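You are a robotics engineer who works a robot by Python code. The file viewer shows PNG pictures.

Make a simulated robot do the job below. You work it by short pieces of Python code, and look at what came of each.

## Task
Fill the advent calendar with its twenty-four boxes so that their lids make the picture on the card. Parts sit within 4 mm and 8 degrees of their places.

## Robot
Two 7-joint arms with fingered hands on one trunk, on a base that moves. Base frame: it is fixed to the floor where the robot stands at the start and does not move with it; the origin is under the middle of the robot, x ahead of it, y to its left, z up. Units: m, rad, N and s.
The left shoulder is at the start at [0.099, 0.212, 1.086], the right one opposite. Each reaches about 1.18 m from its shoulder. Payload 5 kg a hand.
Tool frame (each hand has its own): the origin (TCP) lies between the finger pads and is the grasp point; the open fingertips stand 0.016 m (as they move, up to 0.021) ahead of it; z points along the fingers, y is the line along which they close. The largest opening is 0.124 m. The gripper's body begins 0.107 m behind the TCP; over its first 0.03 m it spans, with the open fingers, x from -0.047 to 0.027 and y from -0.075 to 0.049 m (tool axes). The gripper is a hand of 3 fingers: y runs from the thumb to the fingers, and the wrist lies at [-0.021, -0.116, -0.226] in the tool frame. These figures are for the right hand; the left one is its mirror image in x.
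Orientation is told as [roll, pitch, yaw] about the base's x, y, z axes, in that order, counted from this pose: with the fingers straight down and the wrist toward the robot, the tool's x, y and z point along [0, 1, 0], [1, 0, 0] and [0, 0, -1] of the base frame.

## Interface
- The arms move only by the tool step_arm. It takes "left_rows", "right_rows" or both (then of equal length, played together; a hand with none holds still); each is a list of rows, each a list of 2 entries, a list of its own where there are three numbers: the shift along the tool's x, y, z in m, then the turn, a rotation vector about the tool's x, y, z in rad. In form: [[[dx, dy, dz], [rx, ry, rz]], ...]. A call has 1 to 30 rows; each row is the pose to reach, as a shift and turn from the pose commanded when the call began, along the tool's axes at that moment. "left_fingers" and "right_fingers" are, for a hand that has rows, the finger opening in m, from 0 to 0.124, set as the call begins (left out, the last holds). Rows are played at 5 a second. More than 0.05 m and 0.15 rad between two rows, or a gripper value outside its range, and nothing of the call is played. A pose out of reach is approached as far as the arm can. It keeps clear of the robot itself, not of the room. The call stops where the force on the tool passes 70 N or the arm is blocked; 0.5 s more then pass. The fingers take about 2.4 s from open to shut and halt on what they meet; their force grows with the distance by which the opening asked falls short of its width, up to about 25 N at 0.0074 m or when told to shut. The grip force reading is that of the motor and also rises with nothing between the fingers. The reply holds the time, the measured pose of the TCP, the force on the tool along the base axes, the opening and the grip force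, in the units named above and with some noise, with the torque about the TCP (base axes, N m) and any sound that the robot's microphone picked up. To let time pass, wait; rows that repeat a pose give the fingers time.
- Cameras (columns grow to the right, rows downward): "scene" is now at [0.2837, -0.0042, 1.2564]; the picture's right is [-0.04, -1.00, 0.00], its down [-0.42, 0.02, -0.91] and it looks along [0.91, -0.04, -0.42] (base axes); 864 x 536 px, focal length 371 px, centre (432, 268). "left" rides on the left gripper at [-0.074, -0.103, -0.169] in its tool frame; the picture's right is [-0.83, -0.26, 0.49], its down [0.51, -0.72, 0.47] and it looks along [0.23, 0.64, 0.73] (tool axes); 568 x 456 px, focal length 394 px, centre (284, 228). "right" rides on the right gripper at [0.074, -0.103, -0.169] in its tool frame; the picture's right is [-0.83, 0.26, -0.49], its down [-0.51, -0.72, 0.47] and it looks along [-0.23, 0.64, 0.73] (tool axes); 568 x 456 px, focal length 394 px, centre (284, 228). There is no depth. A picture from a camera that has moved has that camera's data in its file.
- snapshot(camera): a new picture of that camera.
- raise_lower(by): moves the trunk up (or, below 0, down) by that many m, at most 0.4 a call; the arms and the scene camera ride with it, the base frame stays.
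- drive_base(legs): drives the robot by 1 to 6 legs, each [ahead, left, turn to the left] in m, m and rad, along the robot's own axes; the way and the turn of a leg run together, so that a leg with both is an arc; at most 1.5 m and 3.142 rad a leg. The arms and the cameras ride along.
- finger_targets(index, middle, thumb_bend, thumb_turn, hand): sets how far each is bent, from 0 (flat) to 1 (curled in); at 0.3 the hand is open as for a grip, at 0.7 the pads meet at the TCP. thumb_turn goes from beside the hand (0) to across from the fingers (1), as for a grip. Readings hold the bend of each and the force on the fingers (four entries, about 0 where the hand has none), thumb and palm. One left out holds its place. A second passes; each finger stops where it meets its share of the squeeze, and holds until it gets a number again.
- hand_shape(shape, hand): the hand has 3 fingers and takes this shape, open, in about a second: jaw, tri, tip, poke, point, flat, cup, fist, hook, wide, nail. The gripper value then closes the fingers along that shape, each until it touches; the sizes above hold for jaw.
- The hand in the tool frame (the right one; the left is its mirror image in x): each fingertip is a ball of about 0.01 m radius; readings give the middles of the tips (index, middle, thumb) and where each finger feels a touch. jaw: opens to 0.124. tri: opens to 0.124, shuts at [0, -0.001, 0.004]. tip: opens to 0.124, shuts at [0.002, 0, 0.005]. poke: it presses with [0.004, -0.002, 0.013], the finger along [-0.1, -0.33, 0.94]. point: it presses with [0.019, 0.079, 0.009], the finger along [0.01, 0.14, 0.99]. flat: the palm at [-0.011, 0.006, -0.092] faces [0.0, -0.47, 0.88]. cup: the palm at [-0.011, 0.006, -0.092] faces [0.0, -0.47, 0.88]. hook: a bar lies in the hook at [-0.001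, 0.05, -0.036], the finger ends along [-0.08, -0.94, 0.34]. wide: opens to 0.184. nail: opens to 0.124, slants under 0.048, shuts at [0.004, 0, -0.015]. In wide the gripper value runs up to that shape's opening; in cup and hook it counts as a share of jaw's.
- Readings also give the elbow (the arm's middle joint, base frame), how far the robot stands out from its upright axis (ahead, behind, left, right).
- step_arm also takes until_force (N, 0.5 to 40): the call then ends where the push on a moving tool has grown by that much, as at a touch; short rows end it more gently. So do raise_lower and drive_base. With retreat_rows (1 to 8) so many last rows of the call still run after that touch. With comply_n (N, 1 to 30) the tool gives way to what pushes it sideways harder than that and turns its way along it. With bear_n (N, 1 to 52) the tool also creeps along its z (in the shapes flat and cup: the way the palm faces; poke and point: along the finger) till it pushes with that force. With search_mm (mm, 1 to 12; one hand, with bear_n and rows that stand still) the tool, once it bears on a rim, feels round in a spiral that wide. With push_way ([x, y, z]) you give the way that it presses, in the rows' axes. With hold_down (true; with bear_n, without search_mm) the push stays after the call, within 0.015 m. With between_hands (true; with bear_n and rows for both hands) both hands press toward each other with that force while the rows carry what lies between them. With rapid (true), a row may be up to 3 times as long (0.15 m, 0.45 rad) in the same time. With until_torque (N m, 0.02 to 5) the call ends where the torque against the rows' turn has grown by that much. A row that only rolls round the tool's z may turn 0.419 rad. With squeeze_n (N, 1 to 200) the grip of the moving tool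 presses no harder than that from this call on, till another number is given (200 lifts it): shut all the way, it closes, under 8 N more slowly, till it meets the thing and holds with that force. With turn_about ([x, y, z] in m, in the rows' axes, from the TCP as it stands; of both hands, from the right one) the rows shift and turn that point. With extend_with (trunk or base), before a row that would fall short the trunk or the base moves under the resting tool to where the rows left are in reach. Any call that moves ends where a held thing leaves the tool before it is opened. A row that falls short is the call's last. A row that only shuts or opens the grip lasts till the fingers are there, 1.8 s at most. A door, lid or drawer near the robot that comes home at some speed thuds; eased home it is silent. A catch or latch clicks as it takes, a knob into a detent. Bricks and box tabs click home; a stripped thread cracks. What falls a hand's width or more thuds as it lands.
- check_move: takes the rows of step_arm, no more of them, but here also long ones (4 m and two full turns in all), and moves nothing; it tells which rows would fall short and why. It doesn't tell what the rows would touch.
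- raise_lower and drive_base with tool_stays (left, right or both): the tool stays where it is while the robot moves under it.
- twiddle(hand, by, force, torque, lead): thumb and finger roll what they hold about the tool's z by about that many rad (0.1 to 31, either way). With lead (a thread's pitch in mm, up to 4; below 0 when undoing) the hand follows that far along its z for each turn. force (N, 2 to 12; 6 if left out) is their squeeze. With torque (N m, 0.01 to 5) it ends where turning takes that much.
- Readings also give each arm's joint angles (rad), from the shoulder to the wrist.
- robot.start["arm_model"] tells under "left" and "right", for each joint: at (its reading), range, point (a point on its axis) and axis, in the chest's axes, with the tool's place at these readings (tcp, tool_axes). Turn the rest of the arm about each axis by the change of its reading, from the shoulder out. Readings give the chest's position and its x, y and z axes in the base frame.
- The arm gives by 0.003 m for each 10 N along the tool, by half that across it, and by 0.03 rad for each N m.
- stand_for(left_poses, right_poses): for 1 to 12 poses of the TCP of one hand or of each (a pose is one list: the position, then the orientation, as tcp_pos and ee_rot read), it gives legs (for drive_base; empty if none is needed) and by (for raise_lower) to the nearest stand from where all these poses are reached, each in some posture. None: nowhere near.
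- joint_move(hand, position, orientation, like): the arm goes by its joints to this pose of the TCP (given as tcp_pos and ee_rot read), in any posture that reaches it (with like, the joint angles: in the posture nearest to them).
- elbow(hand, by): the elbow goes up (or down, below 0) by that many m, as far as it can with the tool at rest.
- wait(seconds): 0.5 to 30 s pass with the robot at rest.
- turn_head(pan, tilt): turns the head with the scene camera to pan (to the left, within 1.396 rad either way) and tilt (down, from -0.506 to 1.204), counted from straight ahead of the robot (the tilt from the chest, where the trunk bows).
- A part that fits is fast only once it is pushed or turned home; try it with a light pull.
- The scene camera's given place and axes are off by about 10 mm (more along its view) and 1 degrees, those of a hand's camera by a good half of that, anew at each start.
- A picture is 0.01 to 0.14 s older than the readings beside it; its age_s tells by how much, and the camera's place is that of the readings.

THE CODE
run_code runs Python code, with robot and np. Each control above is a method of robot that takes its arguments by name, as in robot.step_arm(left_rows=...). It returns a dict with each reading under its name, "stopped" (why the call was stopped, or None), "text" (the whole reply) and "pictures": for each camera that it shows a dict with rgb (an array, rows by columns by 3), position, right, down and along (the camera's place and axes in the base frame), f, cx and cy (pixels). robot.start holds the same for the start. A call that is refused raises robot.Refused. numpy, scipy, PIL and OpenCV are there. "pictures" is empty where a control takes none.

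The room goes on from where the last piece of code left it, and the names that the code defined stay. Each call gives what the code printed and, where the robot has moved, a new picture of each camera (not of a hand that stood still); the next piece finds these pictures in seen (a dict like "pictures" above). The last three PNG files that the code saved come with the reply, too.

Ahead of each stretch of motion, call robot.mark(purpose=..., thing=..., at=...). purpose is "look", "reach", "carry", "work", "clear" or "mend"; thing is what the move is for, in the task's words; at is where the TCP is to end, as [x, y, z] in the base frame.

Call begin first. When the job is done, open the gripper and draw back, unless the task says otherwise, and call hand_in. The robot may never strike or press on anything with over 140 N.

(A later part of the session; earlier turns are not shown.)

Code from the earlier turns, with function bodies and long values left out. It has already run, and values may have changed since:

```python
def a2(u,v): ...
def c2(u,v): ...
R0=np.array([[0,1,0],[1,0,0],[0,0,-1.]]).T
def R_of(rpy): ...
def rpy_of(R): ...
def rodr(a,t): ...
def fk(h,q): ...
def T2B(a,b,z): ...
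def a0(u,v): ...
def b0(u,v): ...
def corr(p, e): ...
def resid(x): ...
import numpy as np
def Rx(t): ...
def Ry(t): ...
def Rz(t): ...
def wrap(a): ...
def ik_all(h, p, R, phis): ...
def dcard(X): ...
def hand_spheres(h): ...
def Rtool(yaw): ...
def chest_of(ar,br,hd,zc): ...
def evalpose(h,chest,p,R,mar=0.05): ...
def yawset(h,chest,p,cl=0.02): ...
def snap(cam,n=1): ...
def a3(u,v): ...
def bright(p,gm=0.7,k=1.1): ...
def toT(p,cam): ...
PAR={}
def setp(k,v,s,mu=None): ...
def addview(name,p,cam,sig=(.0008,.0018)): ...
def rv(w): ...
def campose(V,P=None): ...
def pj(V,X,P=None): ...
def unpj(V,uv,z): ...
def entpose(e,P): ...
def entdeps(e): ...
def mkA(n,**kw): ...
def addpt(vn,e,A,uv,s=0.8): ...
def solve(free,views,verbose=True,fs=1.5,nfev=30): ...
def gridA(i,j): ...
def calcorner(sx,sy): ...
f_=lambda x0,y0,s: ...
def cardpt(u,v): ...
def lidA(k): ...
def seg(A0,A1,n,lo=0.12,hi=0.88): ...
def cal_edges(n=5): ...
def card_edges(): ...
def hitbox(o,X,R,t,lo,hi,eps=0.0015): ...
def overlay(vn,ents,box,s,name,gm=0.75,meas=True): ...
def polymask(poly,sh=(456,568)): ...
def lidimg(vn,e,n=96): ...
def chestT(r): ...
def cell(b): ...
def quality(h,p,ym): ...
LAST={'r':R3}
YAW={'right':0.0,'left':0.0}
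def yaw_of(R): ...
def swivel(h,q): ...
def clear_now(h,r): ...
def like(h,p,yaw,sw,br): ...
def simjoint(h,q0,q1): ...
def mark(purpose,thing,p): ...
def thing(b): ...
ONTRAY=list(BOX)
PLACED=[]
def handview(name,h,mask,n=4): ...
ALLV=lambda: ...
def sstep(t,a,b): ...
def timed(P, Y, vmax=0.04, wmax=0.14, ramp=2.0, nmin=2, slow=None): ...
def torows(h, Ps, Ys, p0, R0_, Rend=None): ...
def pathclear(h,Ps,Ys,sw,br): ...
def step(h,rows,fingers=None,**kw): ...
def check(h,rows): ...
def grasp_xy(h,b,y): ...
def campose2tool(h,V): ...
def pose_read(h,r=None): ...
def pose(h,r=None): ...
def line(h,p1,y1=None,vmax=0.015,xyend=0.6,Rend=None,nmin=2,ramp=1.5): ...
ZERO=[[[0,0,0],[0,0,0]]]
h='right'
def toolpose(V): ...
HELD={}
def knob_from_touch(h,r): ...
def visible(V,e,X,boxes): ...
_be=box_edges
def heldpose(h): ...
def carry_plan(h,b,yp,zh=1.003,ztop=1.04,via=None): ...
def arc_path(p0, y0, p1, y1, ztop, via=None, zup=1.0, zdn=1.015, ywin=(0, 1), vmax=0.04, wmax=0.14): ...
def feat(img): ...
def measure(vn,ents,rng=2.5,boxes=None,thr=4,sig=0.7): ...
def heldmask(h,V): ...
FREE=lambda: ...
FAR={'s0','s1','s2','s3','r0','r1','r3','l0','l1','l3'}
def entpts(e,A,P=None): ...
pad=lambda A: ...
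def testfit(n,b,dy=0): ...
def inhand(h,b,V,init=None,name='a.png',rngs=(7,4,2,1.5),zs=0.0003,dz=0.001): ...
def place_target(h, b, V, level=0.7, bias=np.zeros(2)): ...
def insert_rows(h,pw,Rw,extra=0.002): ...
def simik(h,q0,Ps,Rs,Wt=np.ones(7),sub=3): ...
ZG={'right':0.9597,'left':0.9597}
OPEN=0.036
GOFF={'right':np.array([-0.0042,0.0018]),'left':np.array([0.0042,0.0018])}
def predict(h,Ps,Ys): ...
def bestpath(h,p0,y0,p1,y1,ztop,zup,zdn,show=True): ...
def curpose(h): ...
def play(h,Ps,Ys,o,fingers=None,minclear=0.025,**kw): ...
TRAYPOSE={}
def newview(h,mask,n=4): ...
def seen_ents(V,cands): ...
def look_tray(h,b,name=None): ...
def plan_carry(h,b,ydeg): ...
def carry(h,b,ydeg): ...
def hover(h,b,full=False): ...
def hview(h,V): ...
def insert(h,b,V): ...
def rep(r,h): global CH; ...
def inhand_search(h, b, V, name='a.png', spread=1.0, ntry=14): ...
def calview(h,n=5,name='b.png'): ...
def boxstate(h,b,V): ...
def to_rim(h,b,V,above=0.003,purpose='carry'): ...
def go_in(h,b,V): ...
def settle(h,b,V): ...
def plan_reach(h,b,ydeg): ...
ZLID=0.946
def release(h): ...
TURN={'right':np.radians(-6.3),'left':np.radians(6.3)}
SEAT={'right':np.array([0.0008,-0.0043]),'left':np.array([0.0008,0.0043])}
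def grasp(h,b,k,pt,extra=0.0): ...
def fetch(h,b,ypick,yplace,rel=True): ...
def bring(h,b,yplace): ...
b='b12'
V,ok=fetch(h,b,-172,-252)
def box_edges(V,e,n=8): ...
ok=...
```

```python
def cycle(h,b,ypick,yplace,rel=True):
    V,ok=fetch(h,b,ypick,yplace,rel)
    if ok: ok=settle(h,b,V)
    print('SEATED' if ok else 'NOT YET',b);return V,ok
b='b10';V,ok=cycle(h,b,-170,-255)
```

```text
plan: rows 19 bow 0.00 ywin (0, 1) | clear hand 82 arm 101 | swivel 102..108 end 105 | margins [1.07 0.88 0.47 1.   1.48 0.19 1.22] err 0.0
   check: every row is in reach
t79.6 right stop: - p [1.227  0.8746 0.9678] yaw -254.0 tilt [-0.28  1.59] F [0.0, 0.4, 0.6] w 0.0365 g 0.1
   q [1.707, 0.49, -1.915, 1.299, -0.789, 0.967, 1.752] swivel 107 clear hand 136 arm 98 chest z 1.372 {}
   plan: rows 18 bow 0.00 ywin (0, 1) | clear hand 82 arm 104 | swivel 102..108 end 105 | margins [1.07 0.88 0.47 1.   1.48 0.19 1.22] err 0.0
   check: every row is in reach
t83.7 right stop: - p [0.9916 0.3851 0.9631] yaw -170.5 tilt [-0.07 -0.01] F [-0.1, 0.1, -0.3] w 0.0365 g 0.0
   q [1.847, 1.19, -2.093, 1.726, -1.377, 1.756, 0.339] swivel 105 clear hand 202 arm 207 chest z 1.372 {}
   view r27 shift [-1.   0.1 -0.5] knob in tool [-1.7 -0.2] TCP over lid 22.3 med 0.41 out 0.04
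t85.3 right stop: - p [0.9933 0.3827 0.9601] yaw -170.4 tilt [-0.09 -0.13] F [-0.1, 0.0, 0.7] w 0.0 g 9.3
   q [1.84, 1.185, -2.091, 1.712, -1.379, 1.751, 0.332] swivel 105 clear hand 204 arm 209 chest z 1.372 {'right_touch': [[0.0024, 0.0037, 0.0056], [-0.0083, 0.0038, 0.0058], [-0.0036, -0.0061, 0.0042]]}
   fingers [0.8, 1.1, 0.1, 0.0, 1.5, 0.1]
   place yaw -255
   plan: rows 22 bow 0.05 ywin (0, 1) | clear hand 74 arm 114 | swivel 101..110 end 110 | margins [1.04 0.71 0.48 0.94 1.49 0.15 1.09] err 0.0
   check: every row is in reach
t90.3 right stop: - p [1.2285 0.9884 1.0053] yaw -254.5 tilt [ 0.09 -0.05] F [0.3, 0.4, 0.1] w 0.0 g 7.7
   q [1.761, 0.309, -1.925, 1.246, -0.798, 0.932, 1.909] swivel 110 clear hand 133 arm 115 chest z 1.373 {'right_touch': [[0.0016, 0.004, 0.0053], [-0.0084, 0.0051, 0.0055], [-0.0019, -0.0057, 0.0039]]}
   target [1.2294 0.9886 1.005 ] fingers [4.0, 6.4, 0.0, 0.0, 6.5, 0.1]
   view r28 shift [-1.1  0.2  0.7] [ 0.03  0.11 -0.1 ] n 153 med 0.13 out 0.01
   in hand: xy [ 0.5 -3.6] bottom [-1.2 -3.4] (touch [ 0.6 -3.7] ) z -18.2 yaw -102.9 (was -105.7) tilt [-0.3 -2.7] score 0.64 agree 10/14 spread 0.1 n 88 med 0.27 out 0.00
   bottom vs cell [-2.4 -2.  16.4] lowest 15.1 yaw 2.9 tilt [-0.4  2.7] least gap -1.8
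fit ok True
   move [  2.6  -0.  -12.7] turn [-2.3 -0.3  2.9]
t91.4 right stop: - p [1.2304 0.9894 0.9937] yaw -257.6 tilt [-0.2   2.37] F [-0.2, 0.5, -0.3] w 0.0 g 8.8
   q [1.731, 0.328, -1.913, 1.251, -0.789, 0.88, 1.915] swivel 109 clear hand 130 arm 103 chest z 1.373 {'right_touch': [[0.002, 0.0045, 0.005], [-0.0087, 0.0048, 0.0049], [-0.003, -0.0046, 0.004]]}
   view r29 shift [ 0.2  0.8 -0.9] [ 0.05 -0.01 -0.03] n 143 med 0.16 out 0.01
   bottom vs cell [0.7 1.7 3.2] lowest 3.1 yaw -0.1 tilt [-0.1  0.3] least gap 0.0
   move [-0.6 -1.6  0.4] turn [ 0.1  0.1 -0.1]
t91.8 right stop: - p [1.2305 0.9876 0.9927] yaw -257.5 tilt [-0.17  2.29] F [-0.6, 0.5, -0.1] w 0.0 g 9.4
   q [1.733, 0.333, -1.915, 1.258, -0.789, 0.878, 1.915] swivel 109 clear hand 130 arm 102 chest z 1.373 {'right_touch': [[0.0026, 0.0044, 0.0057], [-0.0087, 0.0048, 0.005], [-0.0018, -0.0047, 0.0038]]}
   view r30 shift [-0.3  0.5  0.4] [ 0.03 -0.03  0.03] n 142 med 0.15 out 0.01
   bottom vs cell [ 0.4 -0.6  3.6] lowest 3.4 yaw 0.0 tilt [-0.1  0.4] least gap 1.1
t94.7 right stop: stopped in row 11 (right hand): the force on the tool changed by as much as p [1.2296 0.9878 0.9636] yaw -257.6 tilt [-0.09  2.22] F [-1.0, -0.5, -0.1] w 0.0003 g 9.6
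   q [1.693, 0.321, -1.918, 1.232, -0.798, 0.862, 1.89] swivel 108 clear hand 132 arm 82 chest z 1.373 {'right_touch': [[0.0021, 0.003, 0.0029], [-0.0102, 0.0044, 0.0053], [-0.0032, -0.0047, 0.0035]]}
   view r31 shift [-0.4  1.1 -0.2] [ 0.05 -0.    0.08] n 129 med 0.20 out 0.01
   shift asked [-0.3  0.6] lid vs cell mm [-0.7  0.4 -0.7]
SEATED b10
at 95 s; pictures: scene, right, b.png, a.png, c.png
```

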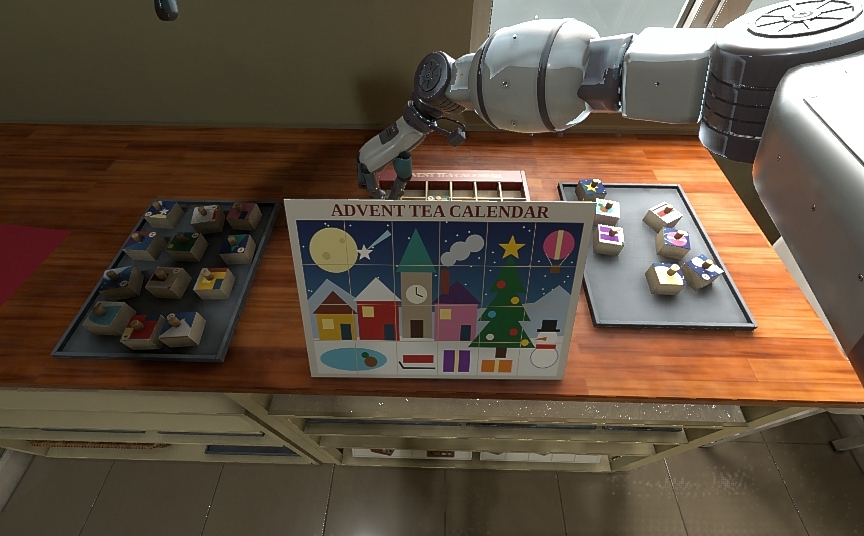

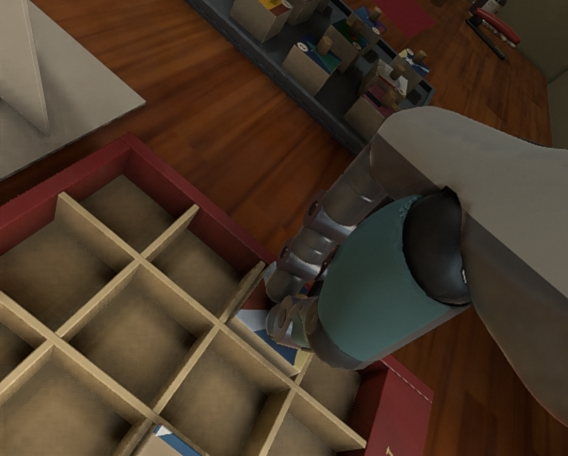

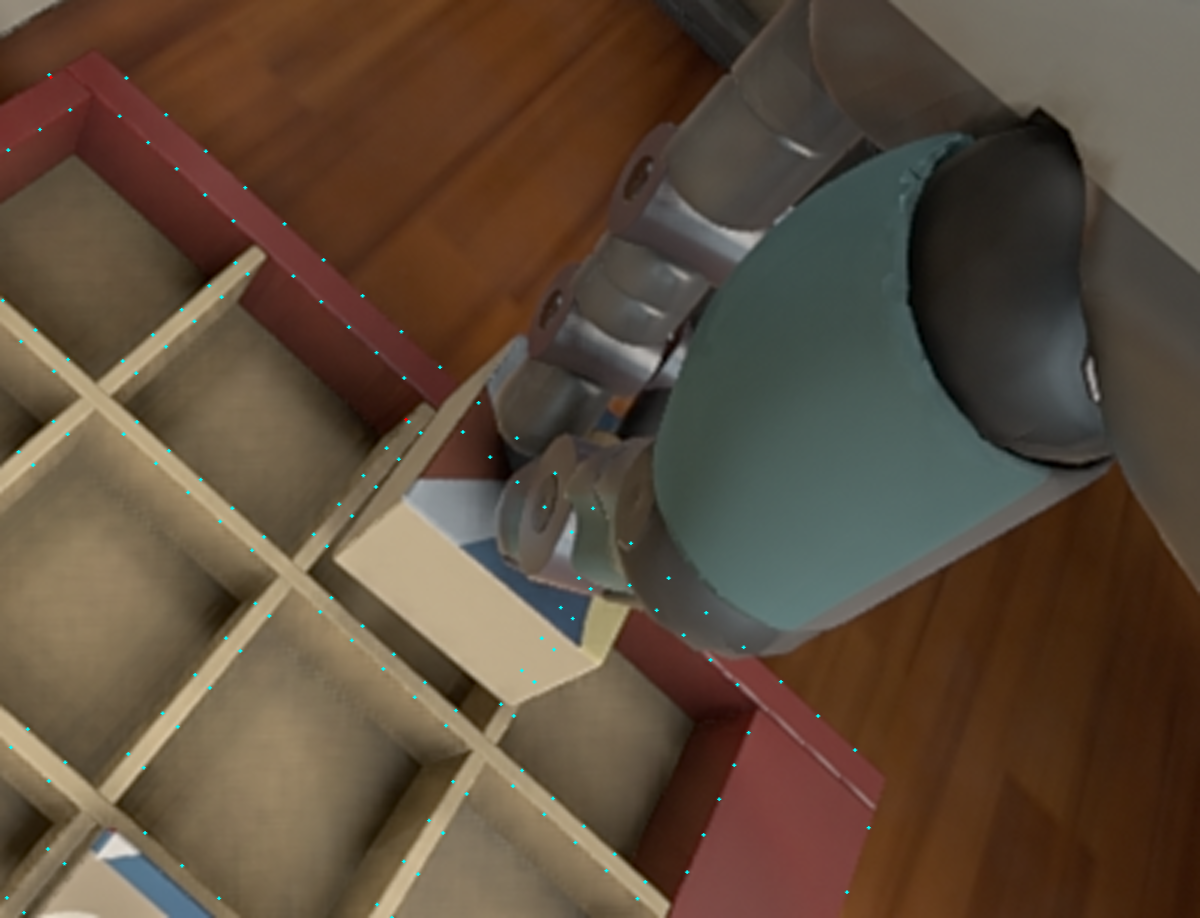

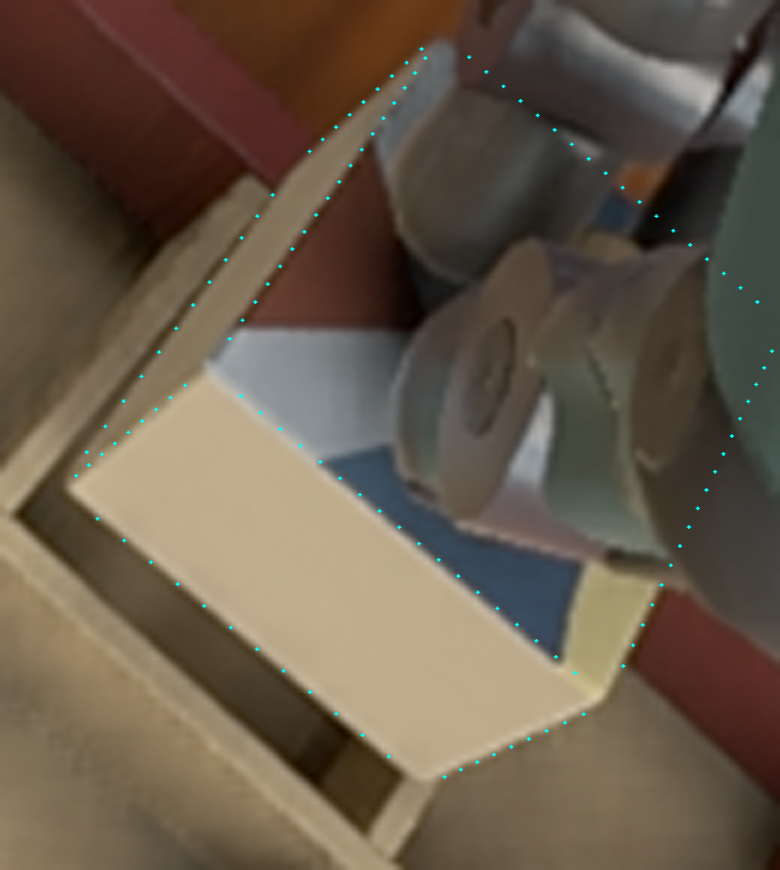

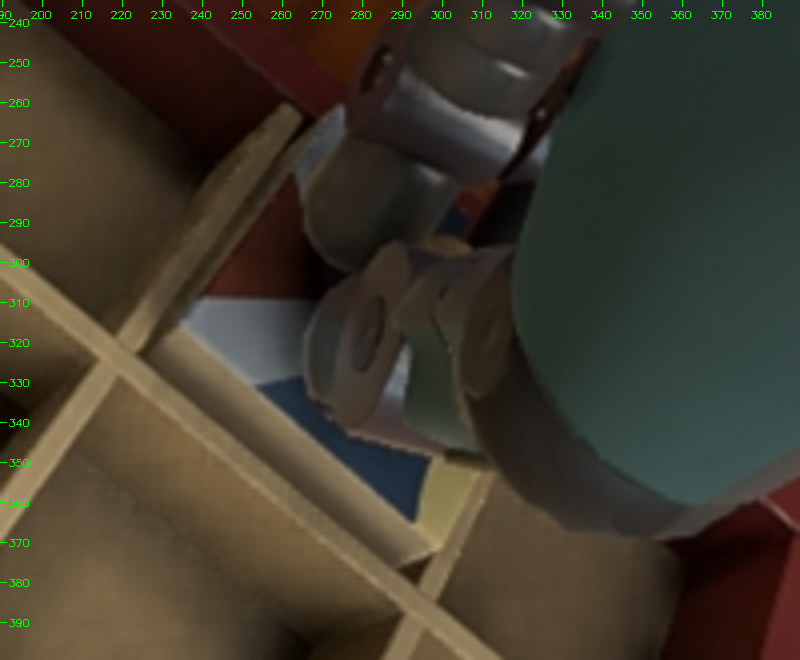

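```python
TURN={'right':np.radians(-5),'left':np.radians(5)};SEAT={'right':np.array([0.001,-0.0043]),'left':np.array([0.001,0.0043])};LEAN={'right':np.array([0.03,0.0]),'left':np.array([0.03,0.0])}
def carry(h,b,ydeg):
    c=HELD[h]['c'];v=Rz(-c[2])[:2,:2]@LEAN[h];c[4],c[5]=v[0],-v[1]
    Rb,tb=heldpose(h);Rw=Rz(PAR['cal'][2])@(R0.T@Rz(c[2])@Ry(c[4]*.85)@Rx(c[5]*.85)).T
    p0,R0_,y0=curpose(h);yp=np.radians(ydeg);y1=yp+float(wrap(yaw_of(Rw)-yp))
    p1=np.r_[cell(b)-(Rw@(tb-Rb[:,2]*0.027))[:2],1.0035];print('   place yaw %.0f'%np.degrees(y1))
    Ps,Ys,o,Q,jm=bestpath(h,p0,y0,p1,y1,1.04,1.0,1.018);assert o[:,:2].min()>0.025 and len(Ps)<=30
    rows=torows(h,Ps,Ys,p0,R0_,Rw);assert check(h,rows)
    mark('carry',thing(b),Ps[-1]);r=step(h,rows);print('   target',Ps[-1],'fingers',r[h+'_finger forces'])
    if b in ONTRAY: ONTRAY.remove(b)
    return r
b='b03';V,ok=cycle(h,b,-148,-260)
```

```text
plan: rows 21 bow 0.00 ywin (0, 1) | clear hand 106 arm 94 | swivel 106..110 end 108 | margins [1.06 0.71 0.44 0.93 1.32 0.17 1.07] err 0.0
   check: every row is in reach
t97.0 right stop: - p [1.2296 0.9879 0.9672] yaw -257.5 tilt [-0.12  2.27] F [-0.2, -0.8, 0.4] w 0.0354 g 0.1
   q [1.698, 0.321, -1.918, 1.234, -0.798, 0.864, 1.894] swivel 108 clear hand 132 arm 85 chest z 1.373 {}
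   plan: rows 21 bow 0.00 ywin (0, 1) | clear hand 106 arm 96 | swivel 106..110 end 108 | margins [1.06 0.71 0.44 0.94 1.32 0.17 1.07] err 0.0
   check: every row is in reach
t101.7 right stop: - p [1.074  0.3655 0.9625] yaw -148.0 tilt [-0.15 -0.13] F [-0.7, -0.4, 1.0] w 0.0354 g 0.1
   q [1.841, 1.051, -2.105, 1.578, -1.552, 1.773, -0.047] swivel 108 clear hand 210 arm 214 chest z 1.373 {}
   view r32 shift [-0.   1.7  1.1] knob in tool [-6.2  4. ] TCP over lid 23.3 med 0.30 out 0.00
t103.3 right stop: - p [1.0701 0.3682 0.9622] yaw -148.0 tilt [-0.13 -0.15] F [-0.2, -0.8, 0.4] w 0.0012 g 8.6
   q [1.838, 1.056, -2.105, 1.59, -1.553, 1.77, -0.04] swivel 108 clear hand 206 arm 210 chest z 1.373 {'right_touch': [[0.0024, 0.003, 0.005], [-0.0089, 0.0042, 0.0054], [-0.0022, -0.0062, 0.005]]}
   fingers [1.6, 1.2, 0.0, 0.0, 2.1, 0.0]
   place yaw -261
   plan: rows 19 bow 0.00 ywin (0, 1) | clear hand 138 arm 138 | swivel 104..107 end 107 | margins [1.04 0.9  0.46 0.86 1.31 0.12 1.23] err 0.0
   check: every row is in reach
t107.6 right stop: - p [1.2807 0.8188 1.0027] yaw -260.5 tilt [-0.48  1.55] F [0.6, 0.3, -0.7] w 0.0001 g 7.0
   q [1.737, 0.508, -1.913, 1.161, -0.728, 1.038, 1.74] swivel 107 clear hand 175 arm 140 chest z 1.373 {'right_touch': [[0.0019, 0.0016, 0.0046], [-0.0097, 0.0067, 0.0049], [-0.0035, -0.0044, 0.0038]]}
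   target [1.2843 0.8199 1.0035] fingers [7.3, 10.0, 0.0, 0.0, 7.0, 0.0]
   view r33 shift [ 1.8  1.1 -0. ] [ 0.01 -0.14  0.08] n 295 med 0.15 out 0.00
   in hand: xy [ 0.8 -4.7] bottom [-1.8 -3.4] (touch [ 2.1 -4.6] ) z -19.5 yaw -101.1 (was -99.6) tilt [ 1.3 -4.5] score 0.62 agree 14/14 spread 0.0 n 87 med 0.20 out 0.07
   bottom vs cell [-2.5 -1.8 11.8] lowest 9.9 yaw -1.2 tilt [1.7 2.9] least gap -1.3
fit ok True
   move [ 1.1 -0.6 -8.1] turn [-2.  -1.8 -1.2]
t108.5 right stop: - p [1.284  0.8194 0.9944] yaw -259.2 tilt [1.2  3.46] F [0.3, -0.6, 0.4] w 0.0 g 6.8
   q [1.71, 0.52, -1.89, 1.162, -0.724, 1.023, 1.682] swivel 106 clear hand 176 arm 134 chest z 1.373 {'right_touch': [[0.0018, 0.0021, 0.005], [-0.0097, 0.0054, 0.0055], [-0.0032, -0.0037, 0.0042]]}
   view r34 shift [-0.4  0.2  0.4] [-0.   -0.04  0.02] n 289 med 0.14 out 0.00
   bottom vs cell [ 0.1 -0.3  4.1] lowest 3.7 yaw 0.1 tilt [0. 1.] least gap 1.4
t110.9 right stop: - p [1.2851 0.8206 0.9639] yaw -259.2 tilt [1.2  3.49] F [0.5, 0.5, 3.0] w 0.0 g 7.2
   q [1.669, 0.504, -1.887, 1.127, -0.728, 1.011, 1.651] swivel 106 clear hand 181 arm 116 chest z 1.373 {'right_touch': [[0.0024, 0.0022, 0.0045], [-0.0091, 0.0059, 0.0049], [-0.0018, -0.0043, 0.0037]]}
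   view r35 shift [-0.6 -0.7  0.3] [-0.03 -0.04  0.02] n 277 med 0.17 out 0.01
   shift asked [-0.  -0.1] lid vs cell mm [ 1.1  0.8 -1.1]
SEATED b03
at 111 s; pictures: scene, right, b.png, a.png, c.png
```

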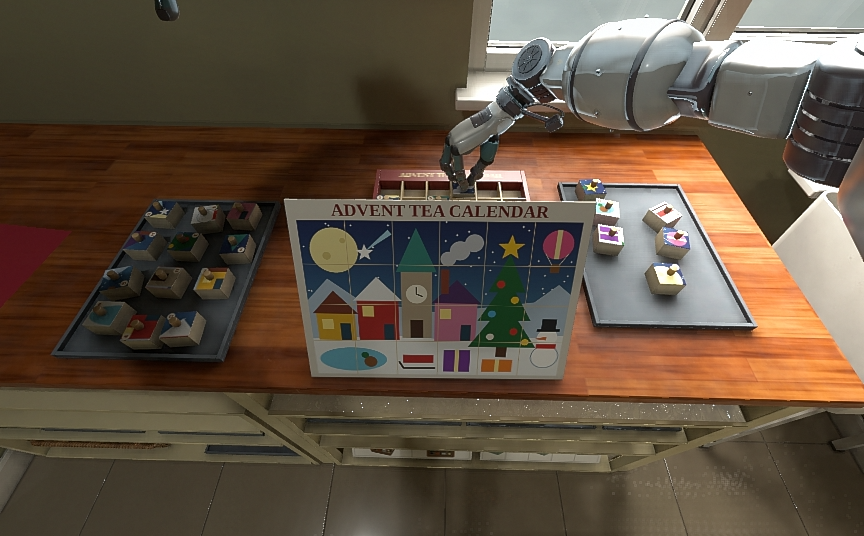

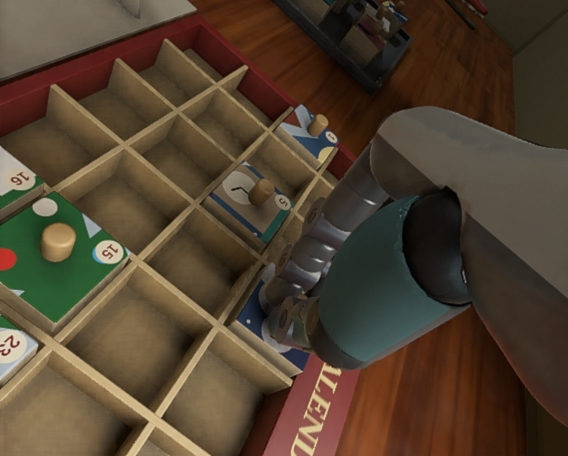

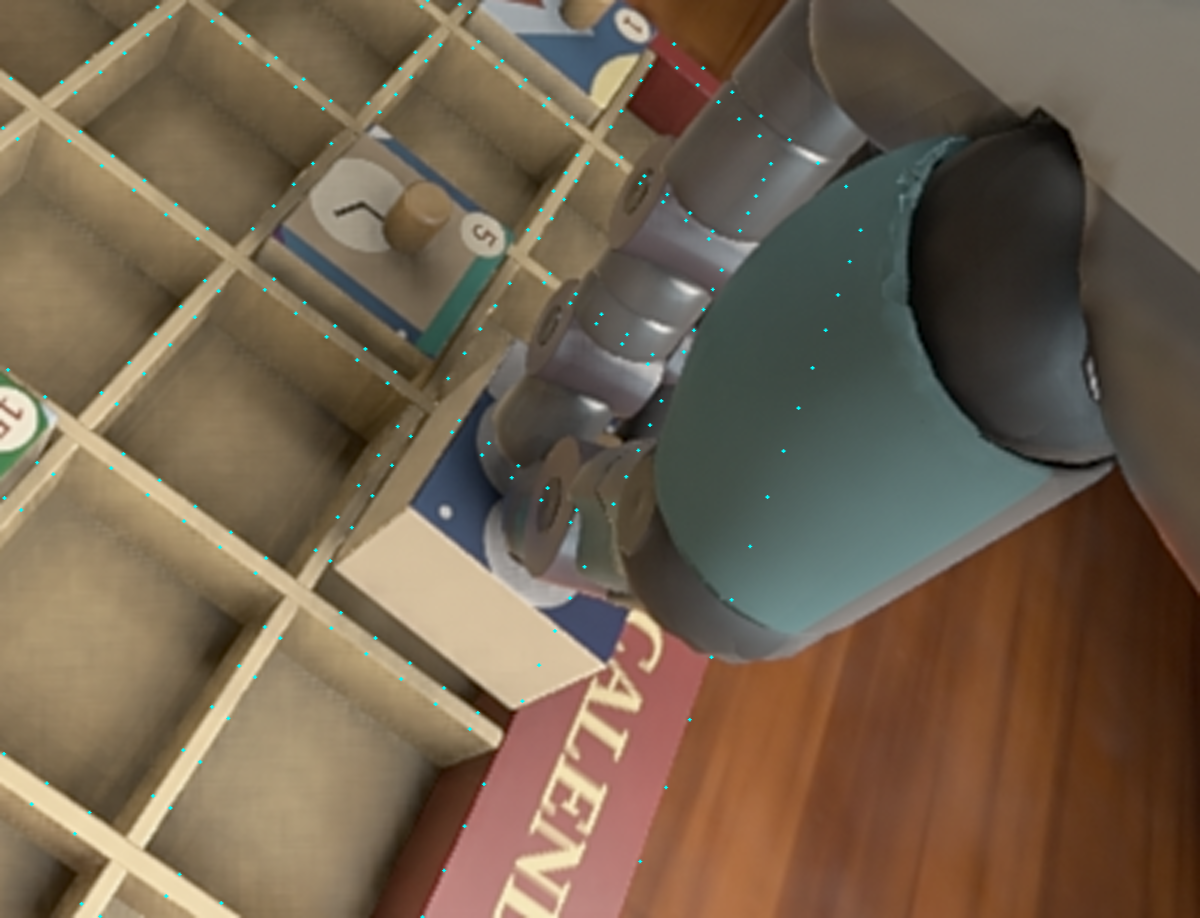

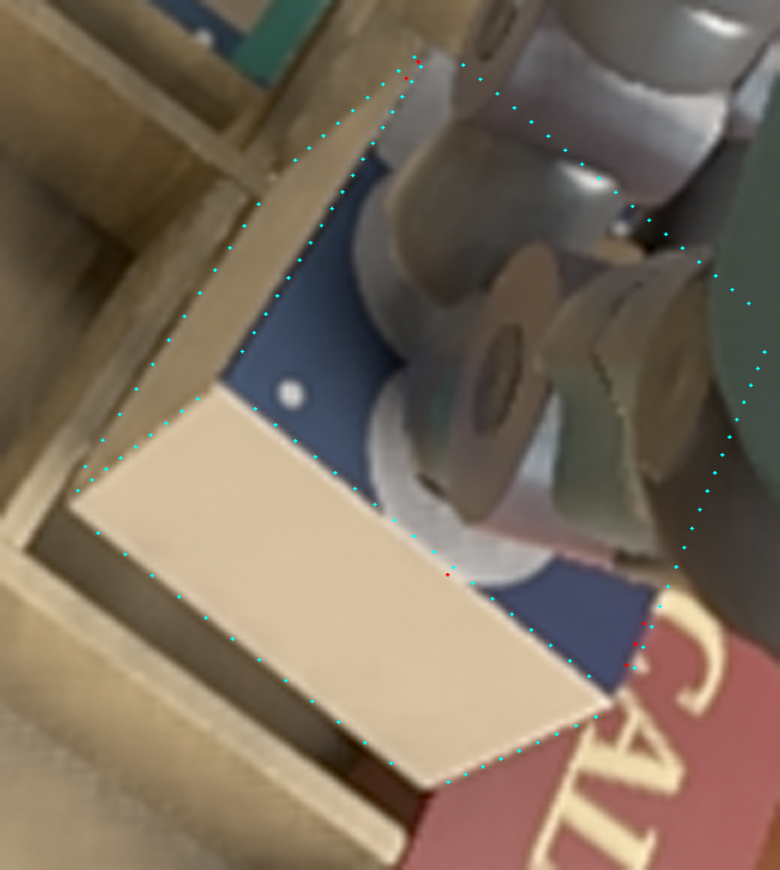

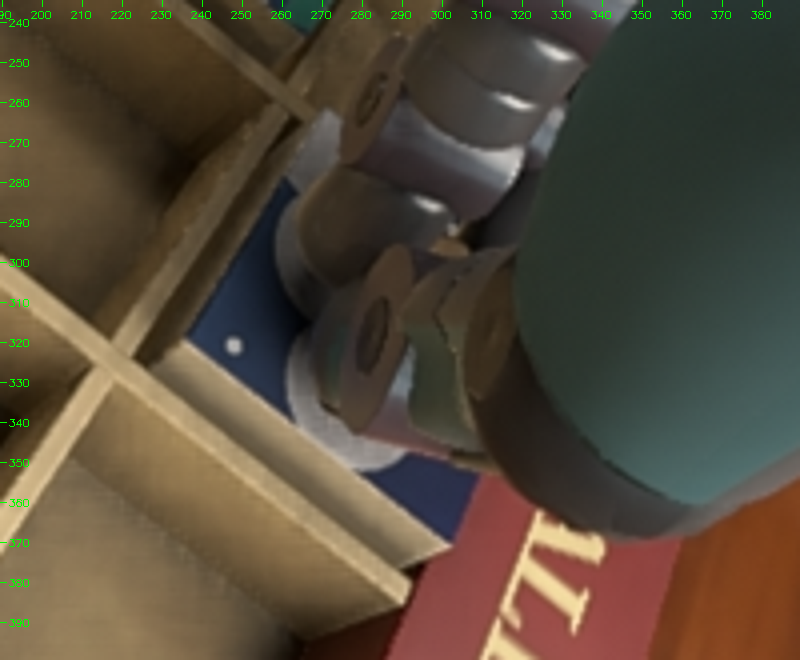

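```python
ZG={'right':0.9592,'left':0.9592};ZLID=0.9455
def plan_reach(h,b,ydeg):
    p0,R0_,y0=curpose(h);y1=np.radians(ydeg);p1=np.r_[grasp_xy(h,b,y1),ZG[h]+0.0013]
    return bestpath(h,p0,y0,p1,y1,1.015,0.98,0.987)
b='b31';V,ok=cycle(h,b,-257,-238)
```

```text
plan: rows 13 bow 0.00 ywin (0, 1) | clear hand 172 arm 121 | swivel 104..108 end 106 | margins [1.2  0.87 0.63 0.81 2.11 0.71 1.28] err 0.0
   check: every row is in reach
t113.2 right stop: - p [1.2836 0.8191 0.9674] yaw -259.3 tilt [1.32 3.43] F [0.5, 0.7, -0.2] w 0.0383 g 0.0
   q [1.674, 0.508, -1.888, 1.136, -0.73, 1.009, 1.656] swivel 106 clear hand 178 arm 116 chest z 1.373 {}
   plan: rows 13 bow 0.00 ywin (0, 1) | clear hand 171 arm 124 | swivel 104..108 end 106 | margins [1.2  0.88 0.63 0.82 2.11 0.71 1.28] err 0.0
   check: every row is in reach
t116.3 right stop: - p [1.2218 0.5088 0.9584] yaw -257.0 tilt [-0.08  0.47] F [-0.3, 0.0, 0.6] w 0.0383 g 0.2
   q [1.684, 0.88, -1.918, 1.133, -0.745, 1.274, 1.347] swivel 105 clear hand 255 arm 264 chest z 1.371 {}
   view r36 shift [ 0.8  0.8 -0.8] knob in tool [-3.8  1.2] TCP over lid 17.3 med 0.55 out 0.22
t118.0 right stop: - p [1.2217 0.5097 0.9588] yaw -257.0 tilt [-0.14  0.28] F [1.3, -0.2, 0.2] w 0.0073 g 0.1
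   q [1.686, 0.88, -1.918, 1.133, -0.745, 1.274, 1.349] swivel 105 clear hand 254 arm 264 chest z 1.371 {'right_touch': [None, [-0.0082, 0.0048, 0.0053], [-0.0019, -0.005, 0.0043]]}
   fingers [0.1, 0.9, 0.0, 0.1, 0.9, 0.0]
Traceback (most recent call last):
  File "code50", line 6, in <module>
    b='b31';V,ok=cycle(h,b,-257,-238)
                 ~~~~~^^^^^^^^^^^^^^^
  File "code48", line 3, in cycle
    V,ok=fetch(h,b,ypick,yplace,rel)
         ~~~~~^^^^^^^^^^^^^^^^^^^^^^
  File "code46", line 24, in fetch
    assert grasp(h,b,k,pt,extra=0.0006 if r.get(h+'_touch') else 0),'grip not as expected'
           ~~~~~^^^^^^^^^^^^^^^^^^^^^^^^^^^^^^^^^^^^^^^^^^^^^^^^^^^
AssertionError: grip not as expected
at 118 s; pictures: scene, right
```

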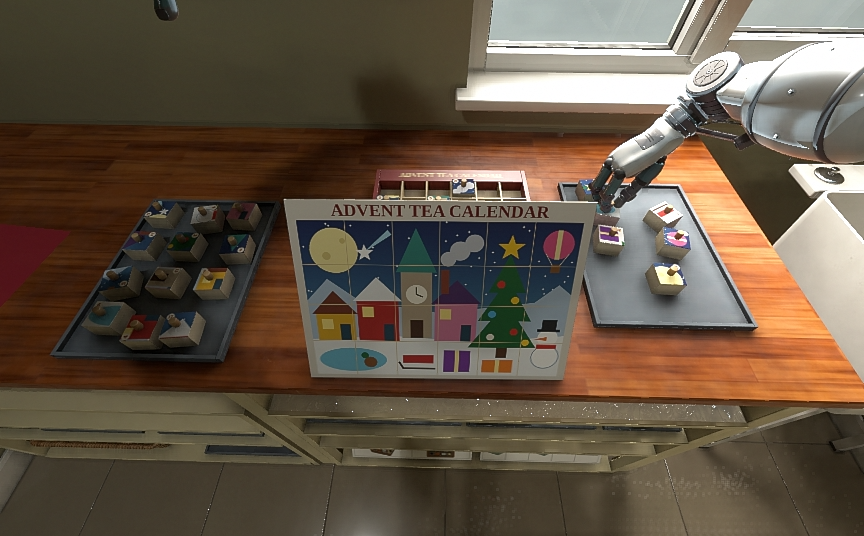

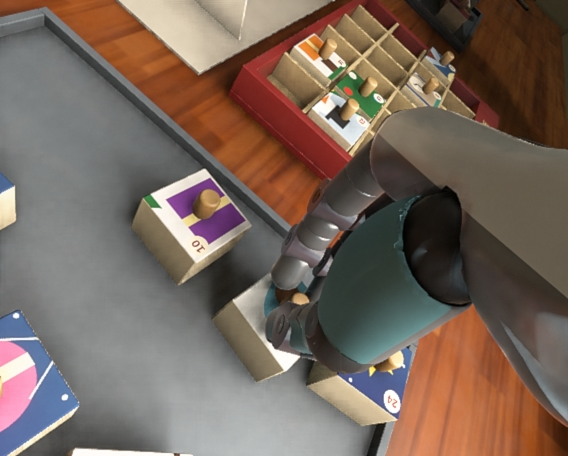

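```python
def gripped(h,r):
    T=r.get(h+'_touch');ff=r[h+'_finger forces']
    return T is not None and all(t is not None and 0.0<t[2]<0.009 for t in T) and min(ff[0],ff[1],ff[4])>0.5
def finish_grip(h,b):
    r=LAST['r']
    if not gripped(h,r): r=step(h,ZERO*2,0.0,squeeze_n=10)
    print('   fingers',r[h+'_finger forces'])
    pt2,Rt_=pose(h);z0=PAR['bz'][0]-0.5*(pt2[2]+ZG[h])+0.001
    HELD[h]=dict(b=b,c=np.array([*SEAT[h],float(wrap(PAR[b][2]-yaw_of(Rt_)+TURN[h])),z0,0,0]),z0=z0)
    return gripped(h,r)
def grasp(h,b,k,pt,extra=0.0):
    d=np.r_[k[:2]-GOFF[h],-(ZG[h]-pt[2])-extra];assert np.abs(d).max()<0.008,d
    rows=[[(d*u).round(5).tolist(),[0,0,0]] for u in (0.8,1,1,1,1,1,1)]
    mark('reach',thing(b),np.r_[grasp_xy(h,b,YAW[h]),ZG[h]]);r=step(h,rows,0.0,squeeze_n=10)
    return finish_grip(h,b)
assert finish_grip(h,b)
V,ok=bring(h,b,-238)
if ok: ok=settle(h,b,V)
print(ok)
```

```text
t118.9 right stop: - p [1.2216 0.5096 0.9586] yaw -257.0 tilt [-0.15  0.28] F [0.1, -0.1, 0.0] w 0.0056 g 6.7
   q [1.686, 0.88, -1.918, 1.133, -0.745, 1.274, 1.349] swivel 105 clear hand 254 arm 264 chest z 1.371 {'right_touch': [[0.002, 0.006, 0.004], [-0.009, 0.0047, 0.0048], [-0.0014, -0.0053, 0.0031]]}
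   fingers [1.9, 1.3, 0.1, 0.1, 3.0, 0.0]
   place yaw -238
   plan: rows 16 bow 0.00 ywin (0, 1) | clear hand 60 arm 94 | swivel 102..108 end 108 | margins [1.14 0.88 0.64 0.85 2.   0.69 1.21] err 0.0
   check: every row is in reach
t122.6 right stop: - p [1.1194 0.9304 1.0062] yaw -237.5 tilt [-0.85  1.06] F [-0.4, 0.0, -0.7] w 0.0023 g 6.5
   q [1.772, 0.482, -1.922, 1.552, -0.829, 1.009, 1.749] swivel 108 clear hand 64 arm 95 chest z 1.373 {'right_touch': [[0.0017, 0.0046, 0.0053], [-0.0085, 0.0058, 0.0049], [-0.0019, -0.0041, 0.0042]]}
   target [1.1179 0.9317 1.0035] fingers [3.8, 4.1, 0.0, 0.0, 5.4, 0.1]
   view r37 shift [-0.2  0.4  0.2] [-0.01  0.   -0.01] n 92 med 0.14 out 0.03
   in hand: xy [ 0.3 -2.8] bottom [-1.2 -2.9] (touch [ 1.8 -3.7] ) z -17.2 yaw -122.1 (was -122.8) tilt [-1.4 -2.1] score 0.64 agree 10/14 spread 0.0 n 64 med 0.15 out 0.09
   bottom vs cell [ 0.6 -2.8 17.8] lowest 17.2 yaw 0.7 tilt [-0.6  1. ] least gap -1.4
fit ok True
   move [ -0.2   2.1 -14.2] turn [-0.8 -0.1  0.7]
t123.5 right stop: - p [1.1195 0.9334 0.991 ] yaw -238.3 tilt [-1.03  1.87] F [0.3, -0.7, -0.1] w 0.0023 g 7.1
   q [1.747, 0.483, -1.922, 1.545, -0.833, 0.984, 1.74] swivel 107 clear hand 63 arm 83 chest z 1.373 {'right_touch': [[0.0018, 0.0057, 0.0049], [-0.009, 0.0058, 0.005], [-0.0022, -0.0037, 0.0042]]}
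   view r38 shift [-0.7 -0.2  0.9] [ 0.02 -0.03 -0.11] n 90 med 0.17 out 0.02
   bottom vs cell [0.1 0.3 3.4] lowest 3.1 yaw -0.2 tilt [-0.4  0.2] least gap 1.4
t126.3 right stop: stopped in row 11 (right hand): the force on the tool changed by as much as p [1.1181 0.9328 0.9625] yaw -238.2 tilt [-0.91  1.83] F [-1.2, -0.9, 0.0] w 0.0032 g 8.7
   q [1.71, 0.475, -1.93, 1.525, -0.846, 0.965, 1.717] swivel 107 clear hand 67 arm 64 chest z 1.373 {'right_touch': [[0.0016, 0.0046, 0.0039], [-0.0086, 0.0055, 0.0052], [-0.0025, -0.0047, 0.0033]]}
   view r39 shift [-0.4 -0.4  0.6] [-0.01  0.   -0.09] n 80 med 0.20 out 0.01
   shift asked [ 0.1 -0.2] lid vs cell mm [-1.2 -0.4  0.5]
True
at 126 s; pictures: scene, right, b.png, a.png, c.png
```

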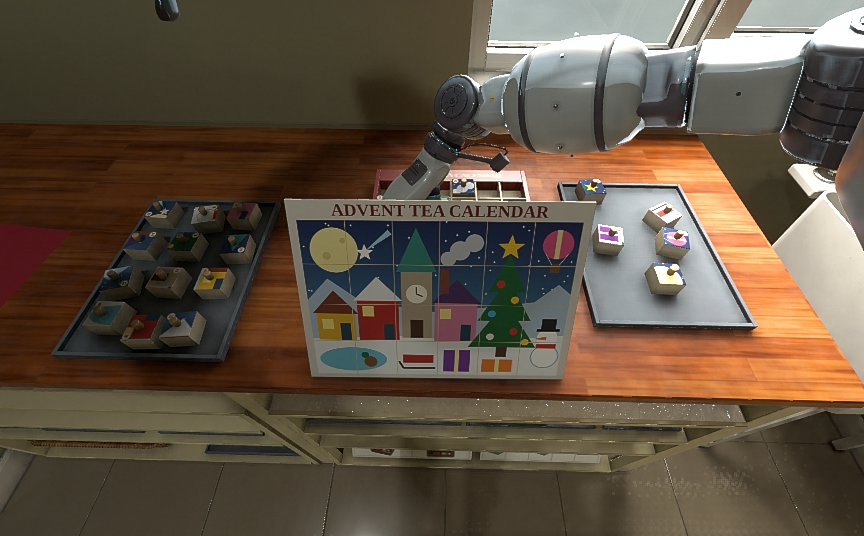

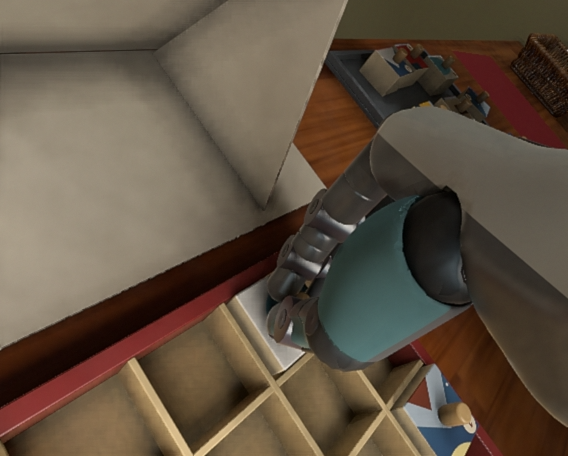

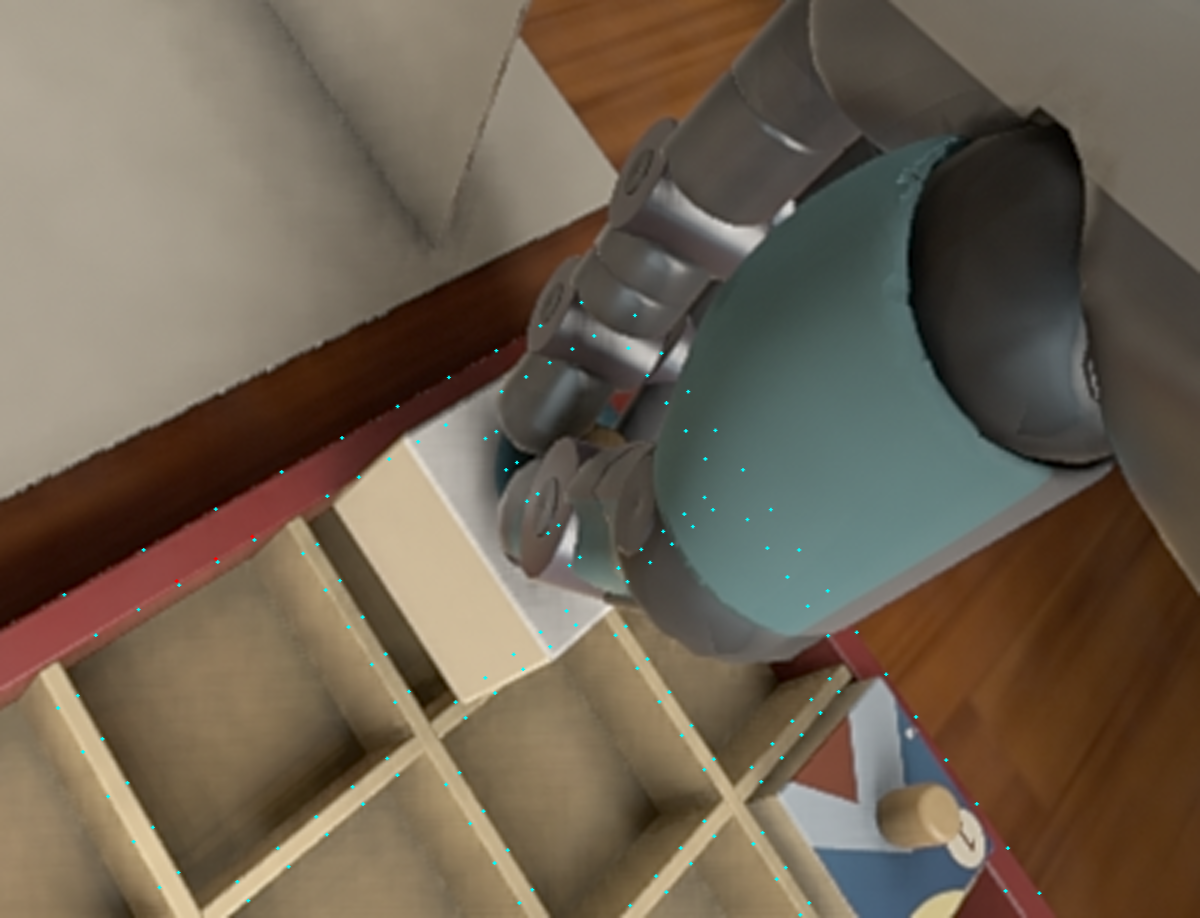

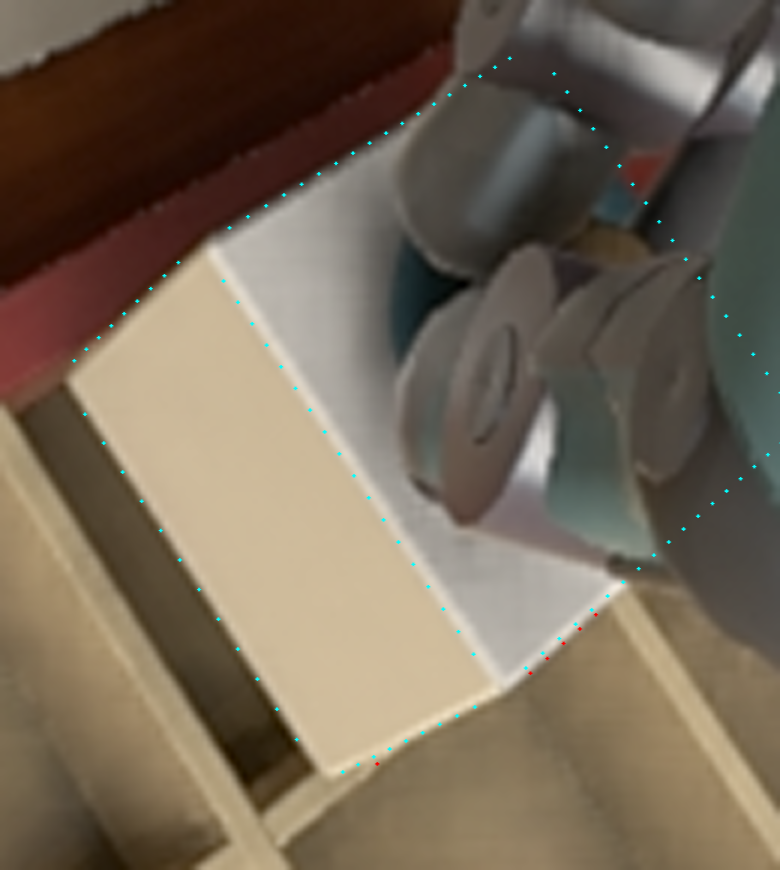

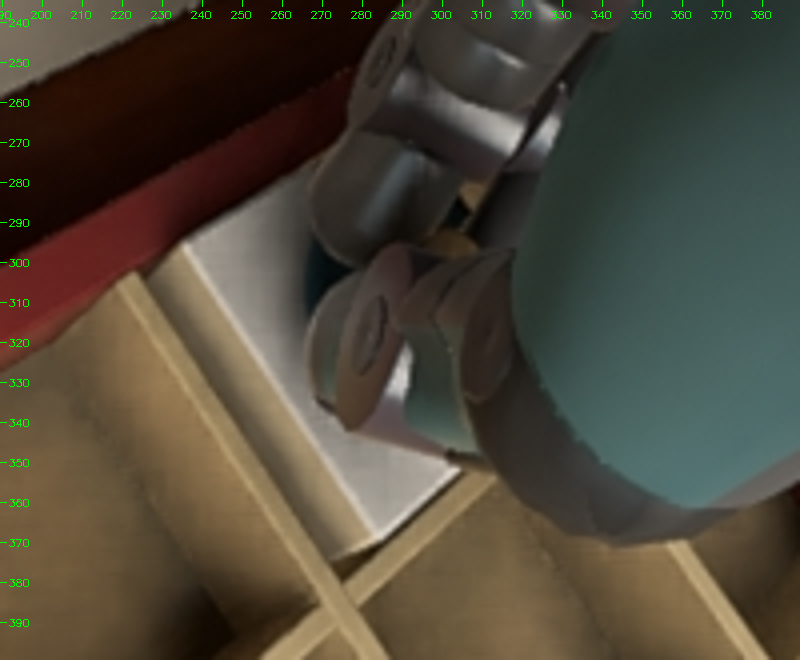

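```python
def trial(h,b,ypick,yplace,start=None):
    keep=LAST['r'];p0,R0_,y0=curpose(h)
    if start is not None: p0,y0,q0=start;LAST['r']={**keep,h+'_joint angles':q0}
    y1=np.radians(ypick);p1=np.r_[grasp_xy(h,b,y1),0.9605];print(b,'pick',ypick)
    Ps,Ys,o,Q,jm=bestpath(h,p0,y0,p1,y1,1.015,0.98,0.987);print('      q',Q[-1].round(2),'max step %.2f'%np.abs(np.diff(Q,axis=0)).max())
    LAST['r']={**keep,h+'_joint angles':Q[-1]}
    y2=np.radians(yplace);y2=y2+float(wrap(y1-PAR[b][2]-TURN[h]-y2));p2=np.r_[cell(b),0.963];print('   place %.0f'%np.degrees(y2))
    Ps,Ys,o,Q,jm=bestpath(h,p1,y1,p2,y2,1.04,1.0,1.018);print('      q',Q[-1].round(2),'max step %.2f'%np.abs(np.diff(Q,axis=0)).max());LAST['r']=keep
    return p2,y2,Q[-1]
st=None
for b_,y1_,y2_ in [('b33',-308,-200),('b04',-300,-210),('b05',-316,-207),('b32',-322,-167),('b00',-320,-223)]: st=trial(h,b_,y1_,y2_,st)
```

```text
b33 pick -308
   plan: rows 17 bow 0.05 ywin (0.3, 1) | clear hand 59 arm 74 | swivel 106..109 end 108 | margins [0.96 0.86 0.34 1.24 1.71 0.91 0.51] err 0.0
      q [ 1.94  1.18 -2.23  1.75 -1.13  0.52  2.46] max step 0.13
   place -201
   plan: rows 20 bow 0.00 ywin (0, 1) | clear hand 75 arm 83 | swivel 103..109 end 109 | margins [0.93 0.88 0.34 1.13 1.71 0.55 0.51] err 0.0
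      q [ 1.73  0.48 -1.96  1.43 -0.89  1.41  1.13] max step 0.14
b04 pick -300
   plan: rows 17 bow 0.00 ywin (0, 1) | clear hand 96 arm 88 | swivel 106..109 end 109 | margins [1.13 0.89 0.51 0.94 1.98 0.57 0.96] err 0.0
      q [ 1.76  0.9  -2.04  1.24 -0.76  0.75  2.01] max step 0.09
   place -209
   plan: rows 18 bow 0.00 ywin (0, 1) | clear hand 217 arm 90 | swivel 105..110 end 110 | margins [1.1  0.66 0.51 0.37 2.04 0.29 0.94] err 0.0
      q [ 1.64  0.26 -1.93  0.67 -0.82  1.68  0.85] max step 0.11
b05 pick -316
   plan: rows 18 bow 0.00 ywin (0, 1) | clear hand 196 arm 95 | swivel 101..110 end 105 | margins [1.   0.66 0.39 0.39 1.79 0.32 0.65] err 0.0
      q [ 1.9   1.33 -2.17  1.62 -1.03  0.61  2.3 ] max step 0.13
   place -206
   plan: rows 20 bow 0.00 ywin (0, 1) | clear hand 194 arm 103 | swivel 99..111 end 111 | margins [0.96 0.71 0.39 0.37 1.78 0.25 0.64] err 0.0
      q [ 1.65  0.31 -1.95  0.67 -0.85  1.72  0.76] max step 0.15
b32 pick -322
   plan: rows 19 bow 0.00 ywin (0, 1) | clear hand 227 arm 109 | swivel 105..111 end 108 | margins [1.01 0.72 0.37 0.39 1.88 0.27 0.61] err 0.0
      q [ 1.88  1.19 -2.18  1.45 -0.95  0.57  2.35] max step 0.15
   place -167
   plan: rows 25 bow 0.00 ywin (0, 1) | clear hand 75 arm 87 | swivel 103..112 end 112 | margins [0.96 0.67 0.37 1.05 1.84 0.32 0.59] err 0.0
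      q [ 1.74  0.27 -1.98  1.35 -1.02  1.64  0.75] max step 0.13
b00 pick -320
   plan: rows 23 bow 0.05 ywin (0, 1) | clear hand 77 arm 92 | swivel 96..112 end 100 | margins [0.92 0.68 0.32 1.06 1.42 0.35 0.28] err 0.0
      q [ 1.99  1.5  -2.25  1.93 -1.44  0.56  2.71] max step 0.17
   place -222
   plan: rows 22 bow 0.00 ywin (0, 1) | clear hand 69 arm 57 | swivel 95..105 end 105 | margins [0.89 0.33 0.33 0.13 1.42 0.44 0.27] err 0.0
      q [ 1.59 -0.07 -1.83  0.43 -0.8   1.57  1.17] max step 0.21
at 126 s; pictures: none, as the robot has not moved
```

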